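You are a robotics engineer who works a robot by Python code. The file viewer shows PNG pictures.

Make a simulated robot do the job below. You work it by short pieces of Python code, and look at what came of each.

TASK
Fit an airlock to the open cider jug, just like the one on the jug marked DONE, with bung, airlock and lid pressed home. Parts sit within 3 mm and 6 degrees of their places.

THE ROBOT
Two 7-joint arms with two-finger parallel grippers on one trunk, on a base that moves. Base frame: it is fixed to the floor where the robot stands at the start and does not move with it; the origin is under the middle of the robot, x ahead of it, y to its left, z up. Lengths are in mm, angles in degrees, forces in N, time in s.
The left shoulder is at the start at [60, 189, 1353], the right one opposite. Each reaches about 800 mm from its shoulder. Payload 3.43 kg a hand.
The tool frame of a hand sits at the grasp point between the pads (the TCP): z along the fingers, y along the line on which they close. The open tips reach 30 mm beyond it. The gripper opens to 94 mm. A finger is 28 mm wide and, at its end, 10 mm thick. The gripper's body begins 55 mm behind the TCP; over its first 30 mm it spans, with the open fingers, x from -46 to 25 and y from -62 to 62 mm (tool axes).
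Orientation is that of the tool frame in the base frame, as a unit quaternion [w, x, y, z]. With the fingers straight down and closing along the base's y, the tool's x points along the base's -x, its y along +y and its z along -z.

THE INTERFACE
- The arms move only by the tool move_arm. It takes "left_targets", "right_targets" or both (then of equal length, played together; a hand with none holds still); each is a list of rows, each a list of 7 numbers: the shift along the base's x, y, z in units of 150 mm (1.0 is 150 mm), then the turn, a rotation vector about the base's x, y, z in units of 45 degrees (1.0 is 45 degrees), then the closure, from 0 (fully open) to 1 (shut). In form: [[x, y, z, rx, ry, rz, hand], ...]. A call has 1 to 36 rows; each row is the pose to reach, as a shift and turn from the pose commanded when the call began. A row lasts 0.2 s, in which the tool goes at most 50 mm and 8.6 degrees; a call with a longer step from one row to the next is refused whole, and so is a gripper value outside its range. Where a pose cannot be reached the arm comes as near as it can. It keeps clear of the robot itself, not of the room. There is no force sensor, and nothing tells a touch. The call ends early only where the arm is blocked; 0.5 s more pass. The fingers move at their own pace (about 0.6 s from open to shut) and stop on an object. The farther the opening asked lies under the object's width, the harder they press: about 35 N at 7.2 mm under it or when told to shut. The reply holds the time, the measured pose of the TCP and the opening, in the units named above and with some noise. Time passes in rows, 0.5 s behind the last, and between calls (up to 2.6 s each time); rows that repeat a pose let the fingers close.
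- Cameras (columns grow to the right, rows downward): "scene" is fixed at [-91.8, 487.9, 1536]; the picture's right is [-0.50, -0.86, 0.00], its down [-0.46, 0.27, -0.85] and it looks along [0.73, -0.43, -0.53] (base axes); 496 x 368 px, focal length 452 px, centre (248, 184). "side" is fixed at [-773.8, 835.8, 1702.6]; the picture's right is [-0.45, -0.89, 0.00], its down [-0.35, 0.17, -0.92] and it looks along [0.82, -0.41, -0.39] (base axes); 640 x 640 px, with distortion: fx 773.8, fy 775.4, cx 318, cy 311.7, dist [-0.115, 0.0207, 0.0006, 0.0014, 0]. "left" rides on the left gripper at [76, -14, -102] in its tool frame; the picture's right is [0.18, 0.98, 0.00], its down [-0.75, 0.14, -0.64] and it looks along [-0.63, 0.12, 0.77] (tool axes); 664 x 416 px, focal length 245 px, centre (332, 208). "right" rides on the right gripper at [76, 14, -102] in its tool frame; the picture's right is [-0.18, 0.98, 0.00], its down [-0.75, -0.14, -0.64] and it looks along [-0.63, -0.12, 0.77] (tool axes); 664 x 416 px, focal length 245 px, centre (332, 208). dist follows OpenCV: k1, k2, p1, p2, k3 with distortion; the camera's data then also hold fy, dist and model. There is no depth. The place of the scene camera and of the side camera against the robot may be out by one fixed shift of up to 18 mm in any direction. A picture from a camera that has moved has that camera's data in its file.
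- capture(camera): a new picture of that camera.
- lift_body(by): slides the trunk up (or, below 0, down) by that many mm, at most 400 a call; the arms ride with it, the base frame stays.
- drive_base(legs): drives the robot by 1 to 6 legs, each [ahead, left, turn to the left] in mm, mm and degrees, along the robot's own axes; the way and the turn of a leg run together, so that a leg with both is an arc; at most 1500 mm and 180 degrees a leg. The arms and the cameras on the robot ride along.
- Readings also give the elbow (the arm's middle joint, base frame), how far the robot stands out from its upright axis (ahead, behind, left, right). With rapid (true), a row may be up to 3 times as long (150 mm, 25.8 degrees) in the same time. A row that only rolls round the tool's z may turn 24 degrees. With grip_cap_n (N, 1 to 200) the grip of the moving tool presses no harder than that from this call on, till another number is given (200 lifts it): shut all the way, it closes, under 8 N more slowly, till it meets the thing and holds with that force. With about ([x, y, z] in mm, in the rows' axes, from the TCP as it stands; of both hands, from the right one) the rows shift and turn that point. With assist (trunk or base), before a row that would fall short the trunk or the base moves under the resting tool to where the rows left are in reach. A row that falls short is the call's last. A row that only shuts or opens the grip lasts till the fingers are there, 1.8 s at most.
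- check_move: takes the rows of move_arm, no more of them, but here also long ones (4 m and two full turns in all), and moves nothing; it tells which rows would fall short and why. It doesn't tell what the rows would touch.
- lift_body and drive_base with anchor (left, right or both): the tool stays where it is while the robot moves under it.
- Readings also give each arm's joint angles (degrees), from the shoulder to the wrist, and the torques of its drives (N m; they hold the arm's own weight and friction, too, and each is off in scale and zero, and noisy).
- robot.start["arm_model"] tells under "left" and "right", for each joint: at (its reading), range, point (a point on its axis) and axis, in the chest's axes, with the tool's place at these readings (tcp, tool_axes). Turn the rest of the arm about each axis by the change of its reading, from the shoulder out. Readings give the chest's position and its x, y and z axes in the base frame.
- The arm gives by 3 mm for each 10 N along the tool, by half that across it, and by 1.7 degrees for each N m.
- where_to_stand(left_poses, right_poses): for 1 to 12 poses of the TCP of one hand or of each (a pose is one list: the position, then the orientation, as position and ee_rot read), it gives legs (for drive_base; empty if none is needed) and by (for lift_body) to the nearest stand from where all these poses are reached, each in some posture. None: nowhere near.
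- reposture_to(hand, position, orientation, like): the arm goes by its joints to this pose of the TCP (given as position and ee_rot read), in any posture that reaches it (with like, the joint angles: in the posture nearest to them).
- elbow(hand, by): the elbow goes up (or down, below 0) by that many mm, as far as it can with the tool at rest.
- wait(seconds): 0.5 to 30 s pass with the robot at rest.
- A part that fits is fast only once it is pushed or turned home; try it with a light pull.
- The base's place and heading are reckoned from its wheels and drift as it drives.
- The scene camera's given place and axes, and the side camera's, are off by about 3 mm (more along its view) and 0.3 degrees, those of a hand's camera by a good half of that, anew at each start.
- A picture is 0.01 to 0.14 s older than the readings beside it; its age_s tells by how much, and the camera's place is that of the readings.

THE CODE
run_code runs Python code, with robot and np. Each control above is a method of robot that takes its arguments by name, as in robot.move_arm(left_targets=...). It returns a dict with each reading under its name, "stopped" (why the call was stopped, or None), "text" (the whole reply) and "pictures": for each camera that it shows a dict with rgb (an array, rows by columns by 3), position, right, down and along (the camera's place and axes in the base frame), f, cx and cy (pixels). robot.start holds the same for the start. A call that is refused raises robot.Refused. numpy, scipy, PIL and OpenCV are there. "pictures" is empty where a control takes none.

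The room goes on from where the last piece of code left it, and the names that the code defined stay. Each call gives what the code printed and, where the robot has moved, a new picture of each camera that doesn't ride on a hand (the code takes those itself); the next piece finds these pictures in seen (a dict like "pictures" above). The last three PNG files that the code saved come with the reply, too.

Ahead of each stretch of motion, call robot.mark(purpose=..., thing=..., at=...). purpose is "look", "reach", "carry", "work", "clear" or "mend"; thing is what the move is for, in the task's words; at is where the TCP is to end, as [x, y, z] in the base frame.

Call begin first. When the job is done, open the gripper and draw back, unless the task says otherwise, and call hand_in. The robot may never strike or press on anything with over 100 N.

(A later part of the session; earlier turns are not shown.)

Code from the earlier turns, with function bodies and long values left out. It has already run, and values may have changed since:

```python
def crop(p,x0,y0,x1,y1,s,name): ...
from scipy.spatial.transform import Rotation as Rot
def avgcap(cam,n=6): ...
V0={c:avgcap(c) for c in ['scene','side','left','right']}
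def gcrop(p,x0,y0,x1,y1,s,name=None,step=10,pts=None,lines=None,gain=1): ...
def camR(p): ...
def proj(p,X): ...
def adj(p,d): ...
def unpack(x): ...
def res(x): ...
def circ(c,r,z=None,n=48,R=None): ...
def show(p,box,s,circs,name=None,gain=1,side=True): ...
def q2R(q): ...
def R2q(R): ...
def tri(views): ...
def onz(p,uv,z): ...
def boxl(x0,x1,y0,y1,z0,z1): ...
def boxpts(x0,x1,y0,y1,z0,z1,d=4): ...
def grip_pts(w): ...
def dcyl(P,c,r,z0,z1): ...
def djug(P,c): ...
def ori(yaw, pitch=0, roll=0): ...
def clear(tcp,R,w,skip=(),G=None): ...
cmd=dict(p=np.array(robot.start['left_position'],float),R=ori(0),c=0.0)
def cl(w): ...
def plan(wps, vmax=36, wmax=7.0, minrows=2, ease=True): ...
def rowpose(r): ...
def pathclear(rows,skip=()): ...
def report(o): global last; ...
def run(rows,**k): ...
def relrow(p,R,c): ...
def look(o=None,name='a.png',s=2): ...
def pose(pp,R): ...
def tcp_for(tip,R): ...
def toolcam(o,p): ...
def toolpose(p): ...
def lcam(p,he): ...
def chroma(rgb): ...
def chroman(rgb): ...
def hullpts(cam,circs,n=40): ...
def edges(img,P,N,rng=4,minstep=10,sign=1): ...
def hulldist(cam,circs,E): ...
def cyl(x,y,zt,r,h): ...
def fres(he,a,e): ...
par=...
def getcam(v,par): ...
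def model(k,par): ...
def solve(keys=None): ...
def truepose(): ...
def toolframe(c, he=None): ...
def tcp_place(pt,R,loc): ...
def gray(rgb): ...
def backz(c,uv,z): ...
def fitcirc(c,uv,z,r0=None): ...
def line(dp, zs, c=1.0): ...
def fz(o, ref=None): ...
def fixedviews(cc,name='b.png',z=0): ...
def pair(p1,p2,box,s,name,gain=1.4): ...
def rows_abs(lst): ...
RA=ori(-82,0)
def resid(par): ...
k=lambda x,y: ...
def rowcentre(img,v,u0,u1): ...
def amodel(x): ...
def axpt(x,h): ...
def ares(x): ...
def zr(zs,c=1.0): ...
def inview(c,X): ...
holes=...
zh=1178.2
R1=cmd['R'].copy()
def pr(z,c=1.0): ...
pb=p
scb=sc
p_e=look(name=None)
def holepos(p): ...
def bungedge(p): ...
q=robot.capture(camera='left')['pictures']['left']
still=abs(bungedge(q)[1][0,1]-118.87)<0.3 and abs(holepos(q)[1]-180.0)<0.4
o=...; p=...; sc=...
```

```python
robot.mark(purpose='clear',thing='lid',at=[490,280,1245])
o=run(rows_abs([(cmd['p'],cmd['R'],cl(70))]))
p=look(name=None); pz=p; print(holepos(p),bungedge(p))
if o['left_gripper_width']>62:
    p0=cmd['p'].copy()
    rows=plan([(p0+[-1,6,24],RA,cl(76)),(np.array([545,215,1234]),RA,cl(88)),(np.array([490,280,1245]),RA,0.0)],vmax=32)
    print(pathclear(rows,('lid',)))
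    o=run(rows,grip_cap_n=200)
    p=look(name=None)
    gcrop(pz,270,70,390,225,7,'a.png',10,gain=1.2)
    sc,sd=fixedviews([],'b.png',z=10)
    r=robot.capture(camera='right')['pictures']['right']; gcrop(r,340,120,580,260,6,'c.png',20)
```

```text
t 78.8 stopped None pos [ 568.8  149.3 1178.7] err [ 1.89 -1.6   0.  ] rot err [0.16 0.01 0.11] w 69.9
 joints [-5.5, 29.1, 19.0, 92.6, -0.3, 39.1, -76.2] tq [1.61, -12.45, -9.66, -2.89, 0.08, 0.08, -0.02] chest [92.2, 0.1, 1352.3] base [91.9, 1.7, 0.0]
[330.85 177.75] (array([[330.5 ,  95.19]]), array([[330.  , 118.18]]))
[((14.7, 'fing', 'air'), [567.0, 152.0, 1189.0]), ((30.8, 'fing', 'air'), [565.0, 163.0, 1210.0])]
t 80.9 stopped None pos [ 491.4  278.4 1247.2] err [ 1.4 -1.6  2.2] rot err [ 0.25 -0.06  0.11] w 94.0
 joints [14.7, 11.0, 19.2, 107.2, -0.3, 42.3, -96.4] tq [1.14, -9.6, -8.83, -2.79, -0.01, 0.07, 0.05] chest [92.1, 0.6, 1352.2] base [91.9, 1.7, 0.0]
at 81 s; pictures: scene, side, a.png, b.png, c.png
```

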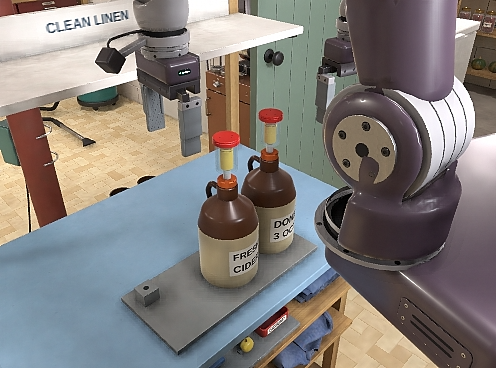

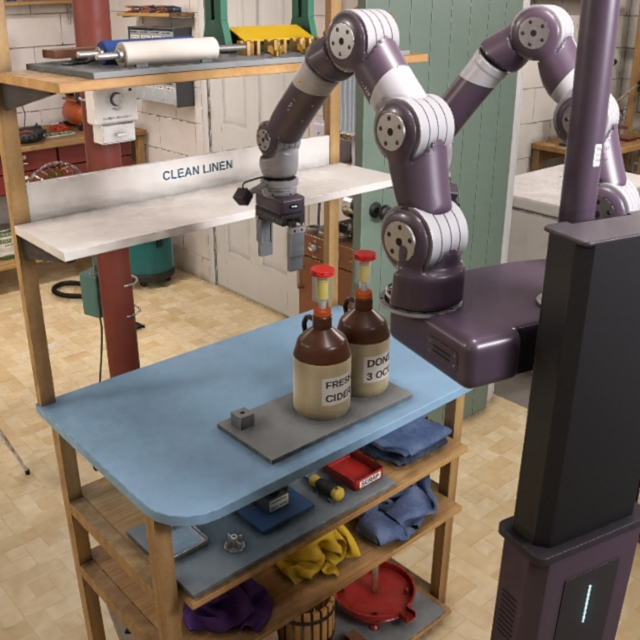

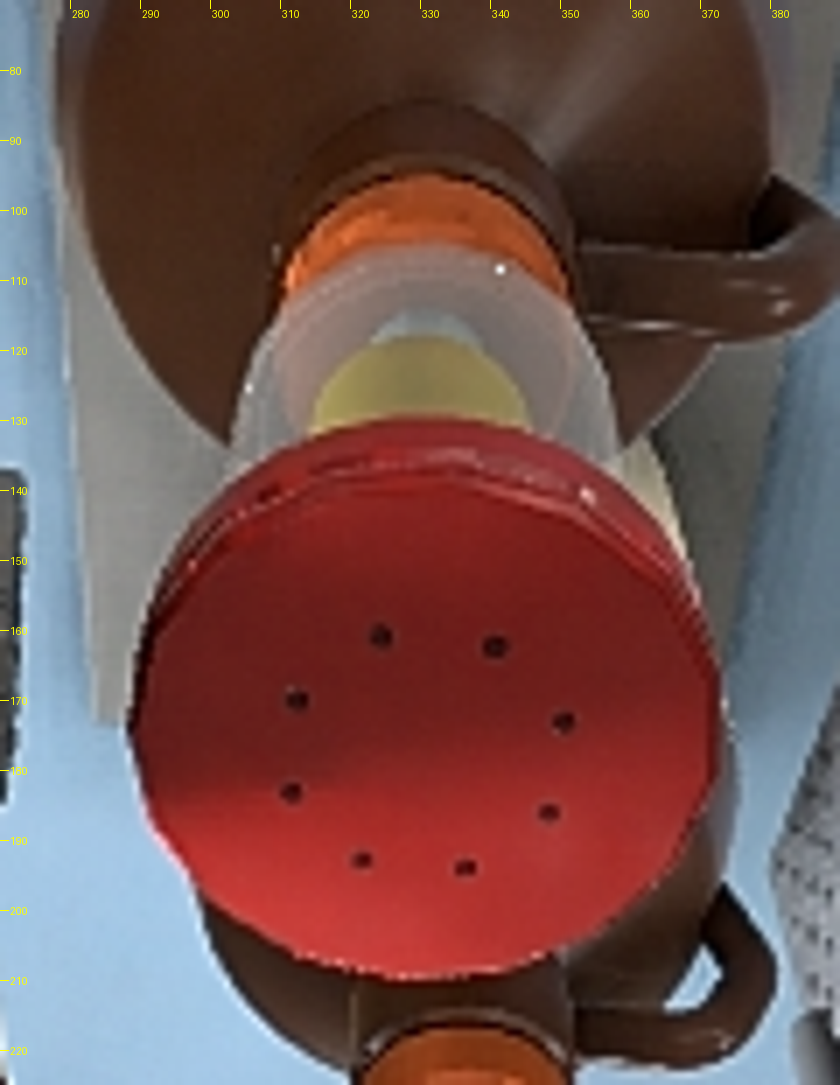

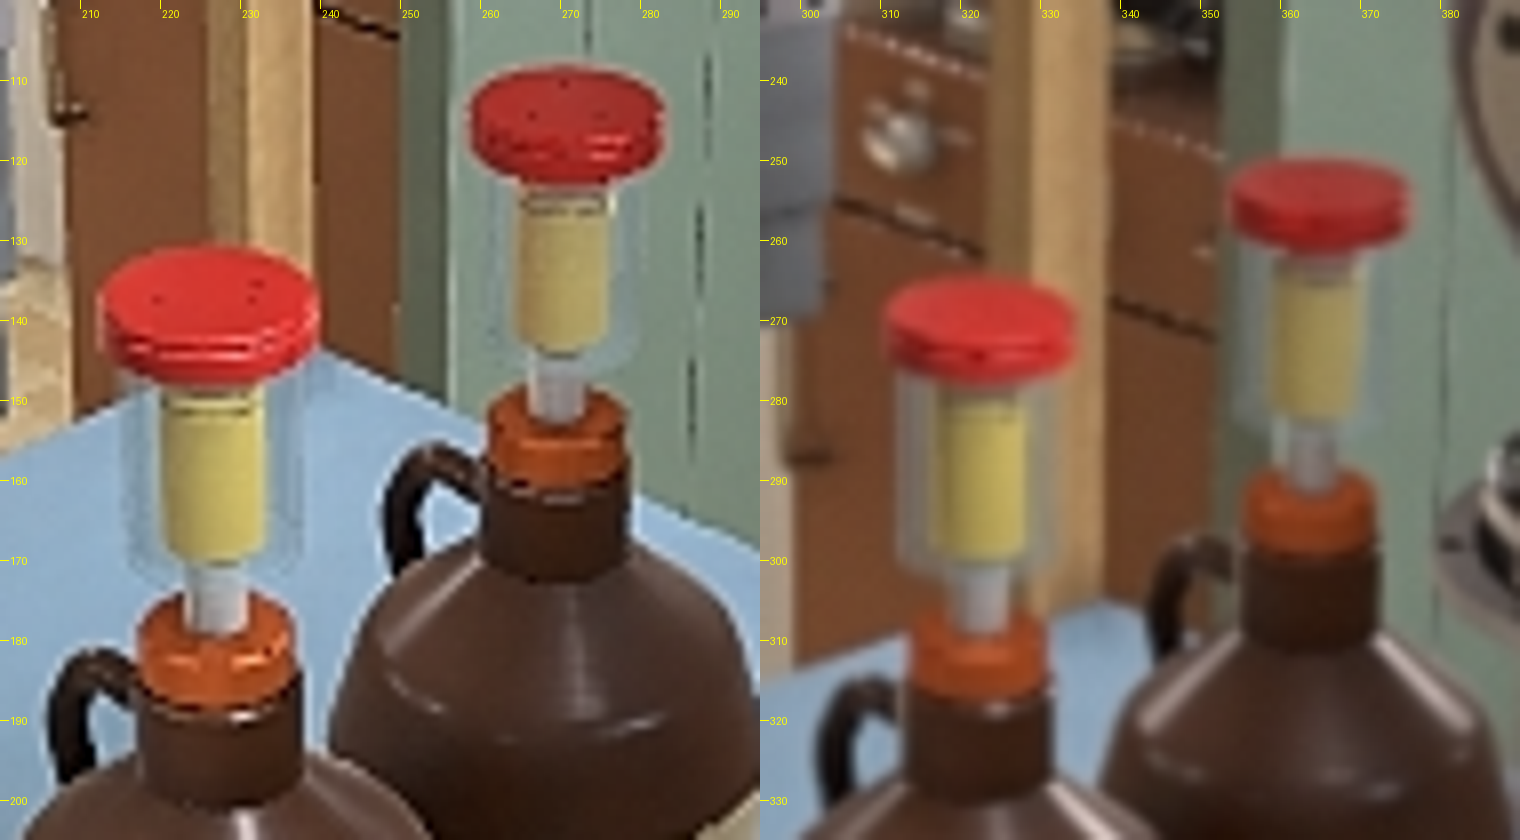

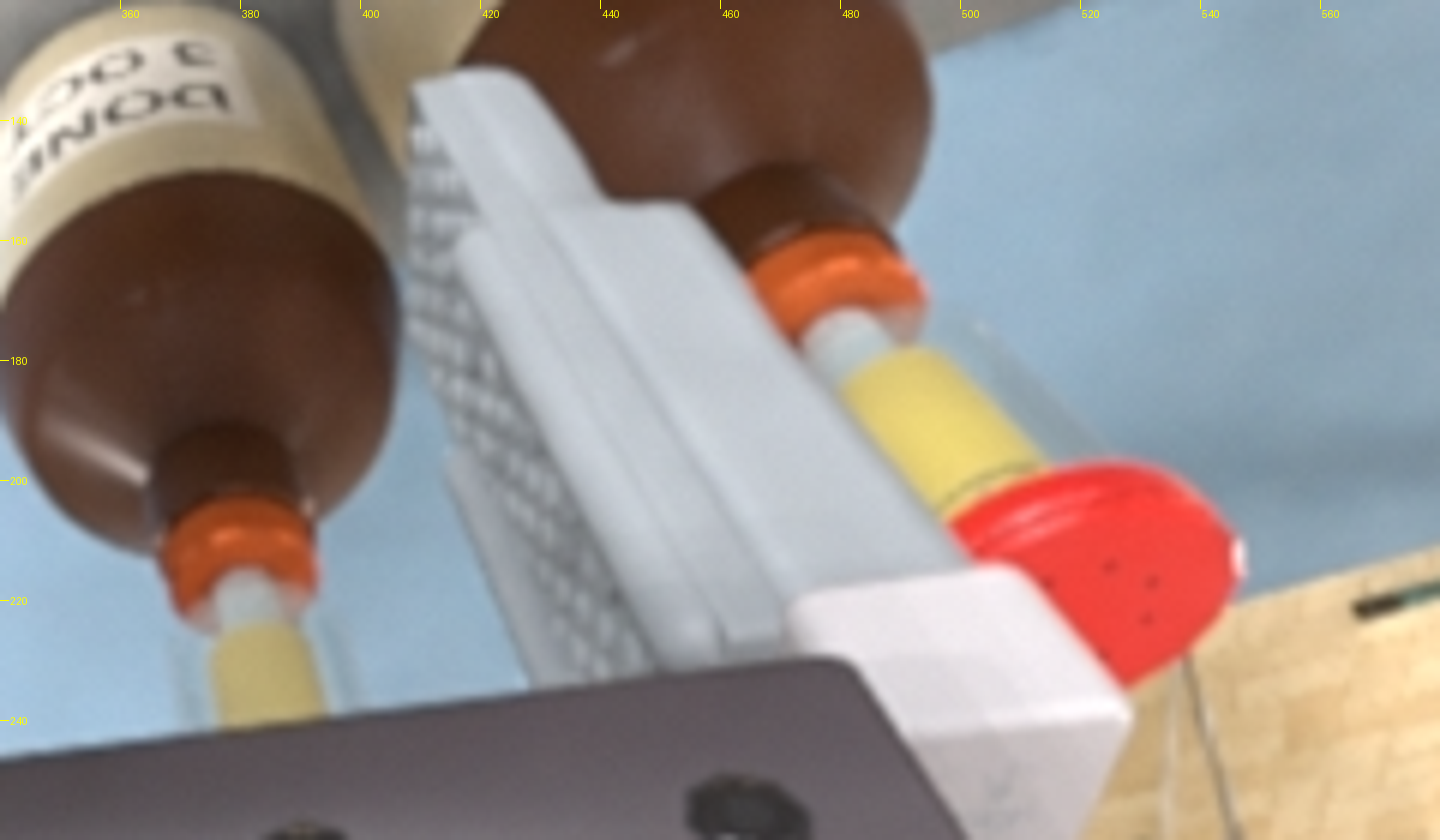

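```python
def stack(c,dz): return [circ(c,r,z+dz,24) for r,z in[(20.3,1054),(18.6,1068),(12.1,1092.5),(12.1,1133),(24.7,1147.5),(24.7,1157)]]
cs=stack(par['Xhole'],0)+stack(par['Xdbung'],0)
show(sc,(205,103,290,195),9,cs,'a.png'); show(sd,(303,243,383,325),10,cs,'b.png')
d=np.abs(seen['scene']['rgb'].astype(int)-V0['scene']['rgb'].astype(int)).mean(-1)
print('jug bodies, change since the start',d[205:285,200:295].mean(),'block',d[295:306,135:160].mean())
```

```text
jug bodies, change since the start 8.14421052631579 block 7.821818181818182
at 81 s; pictures: a.png, b.png
```

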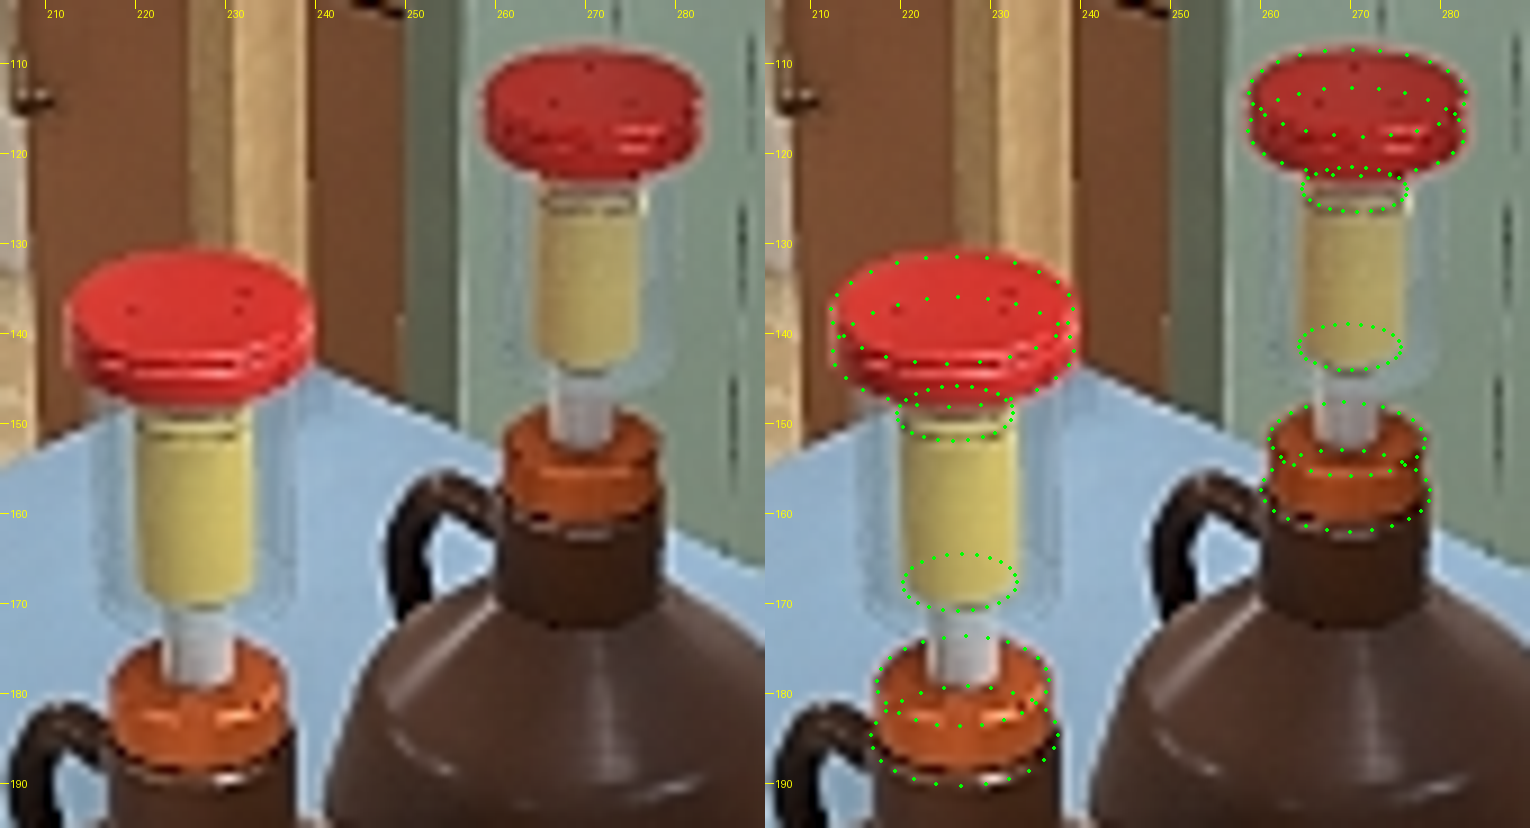

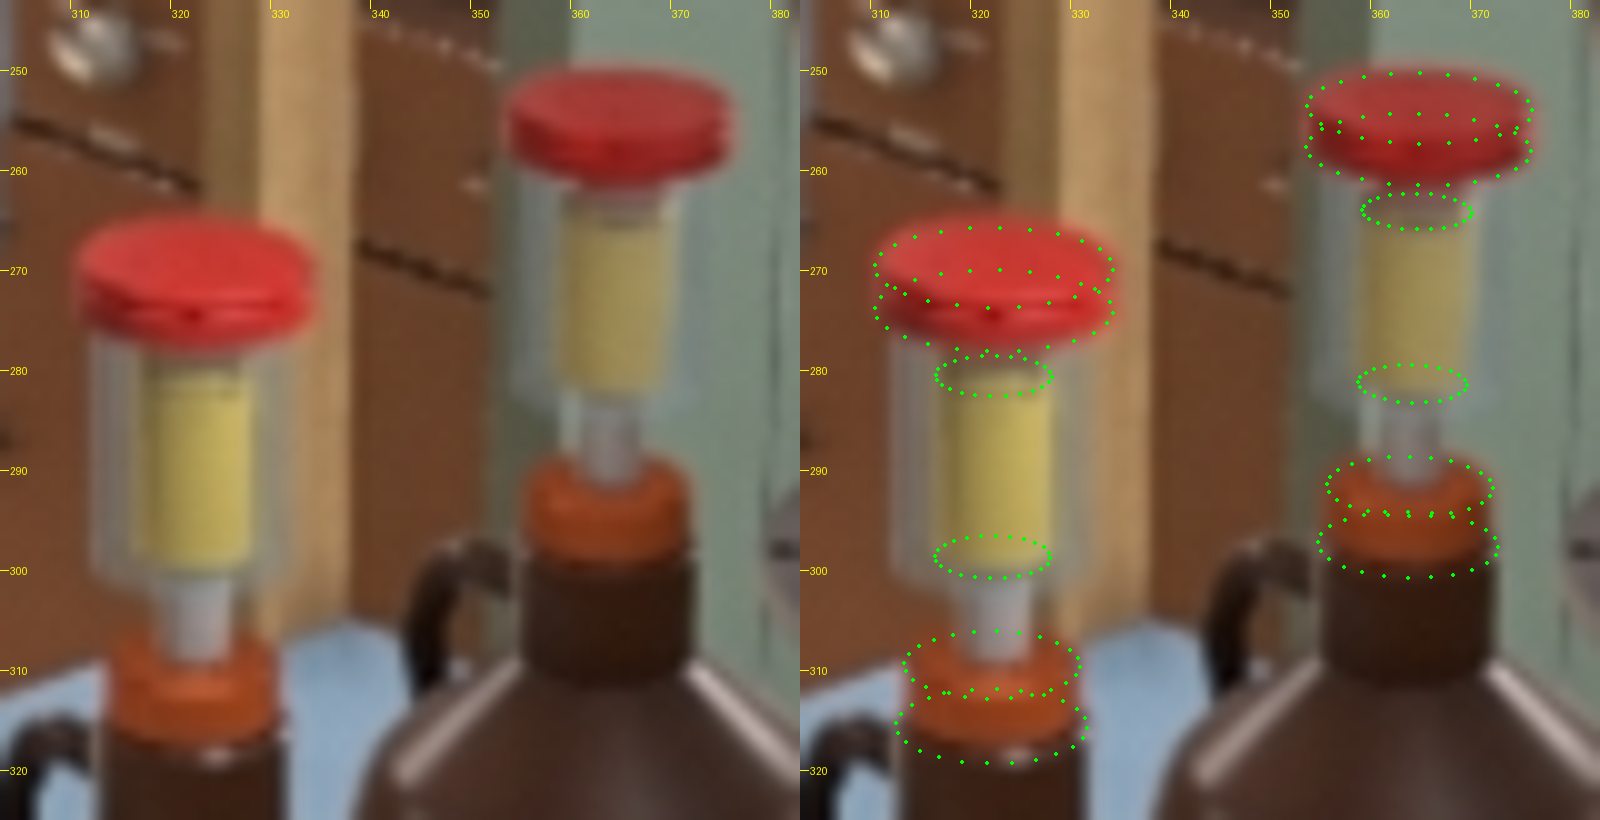

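Request:
hand_in()

```text
Handed in.
```

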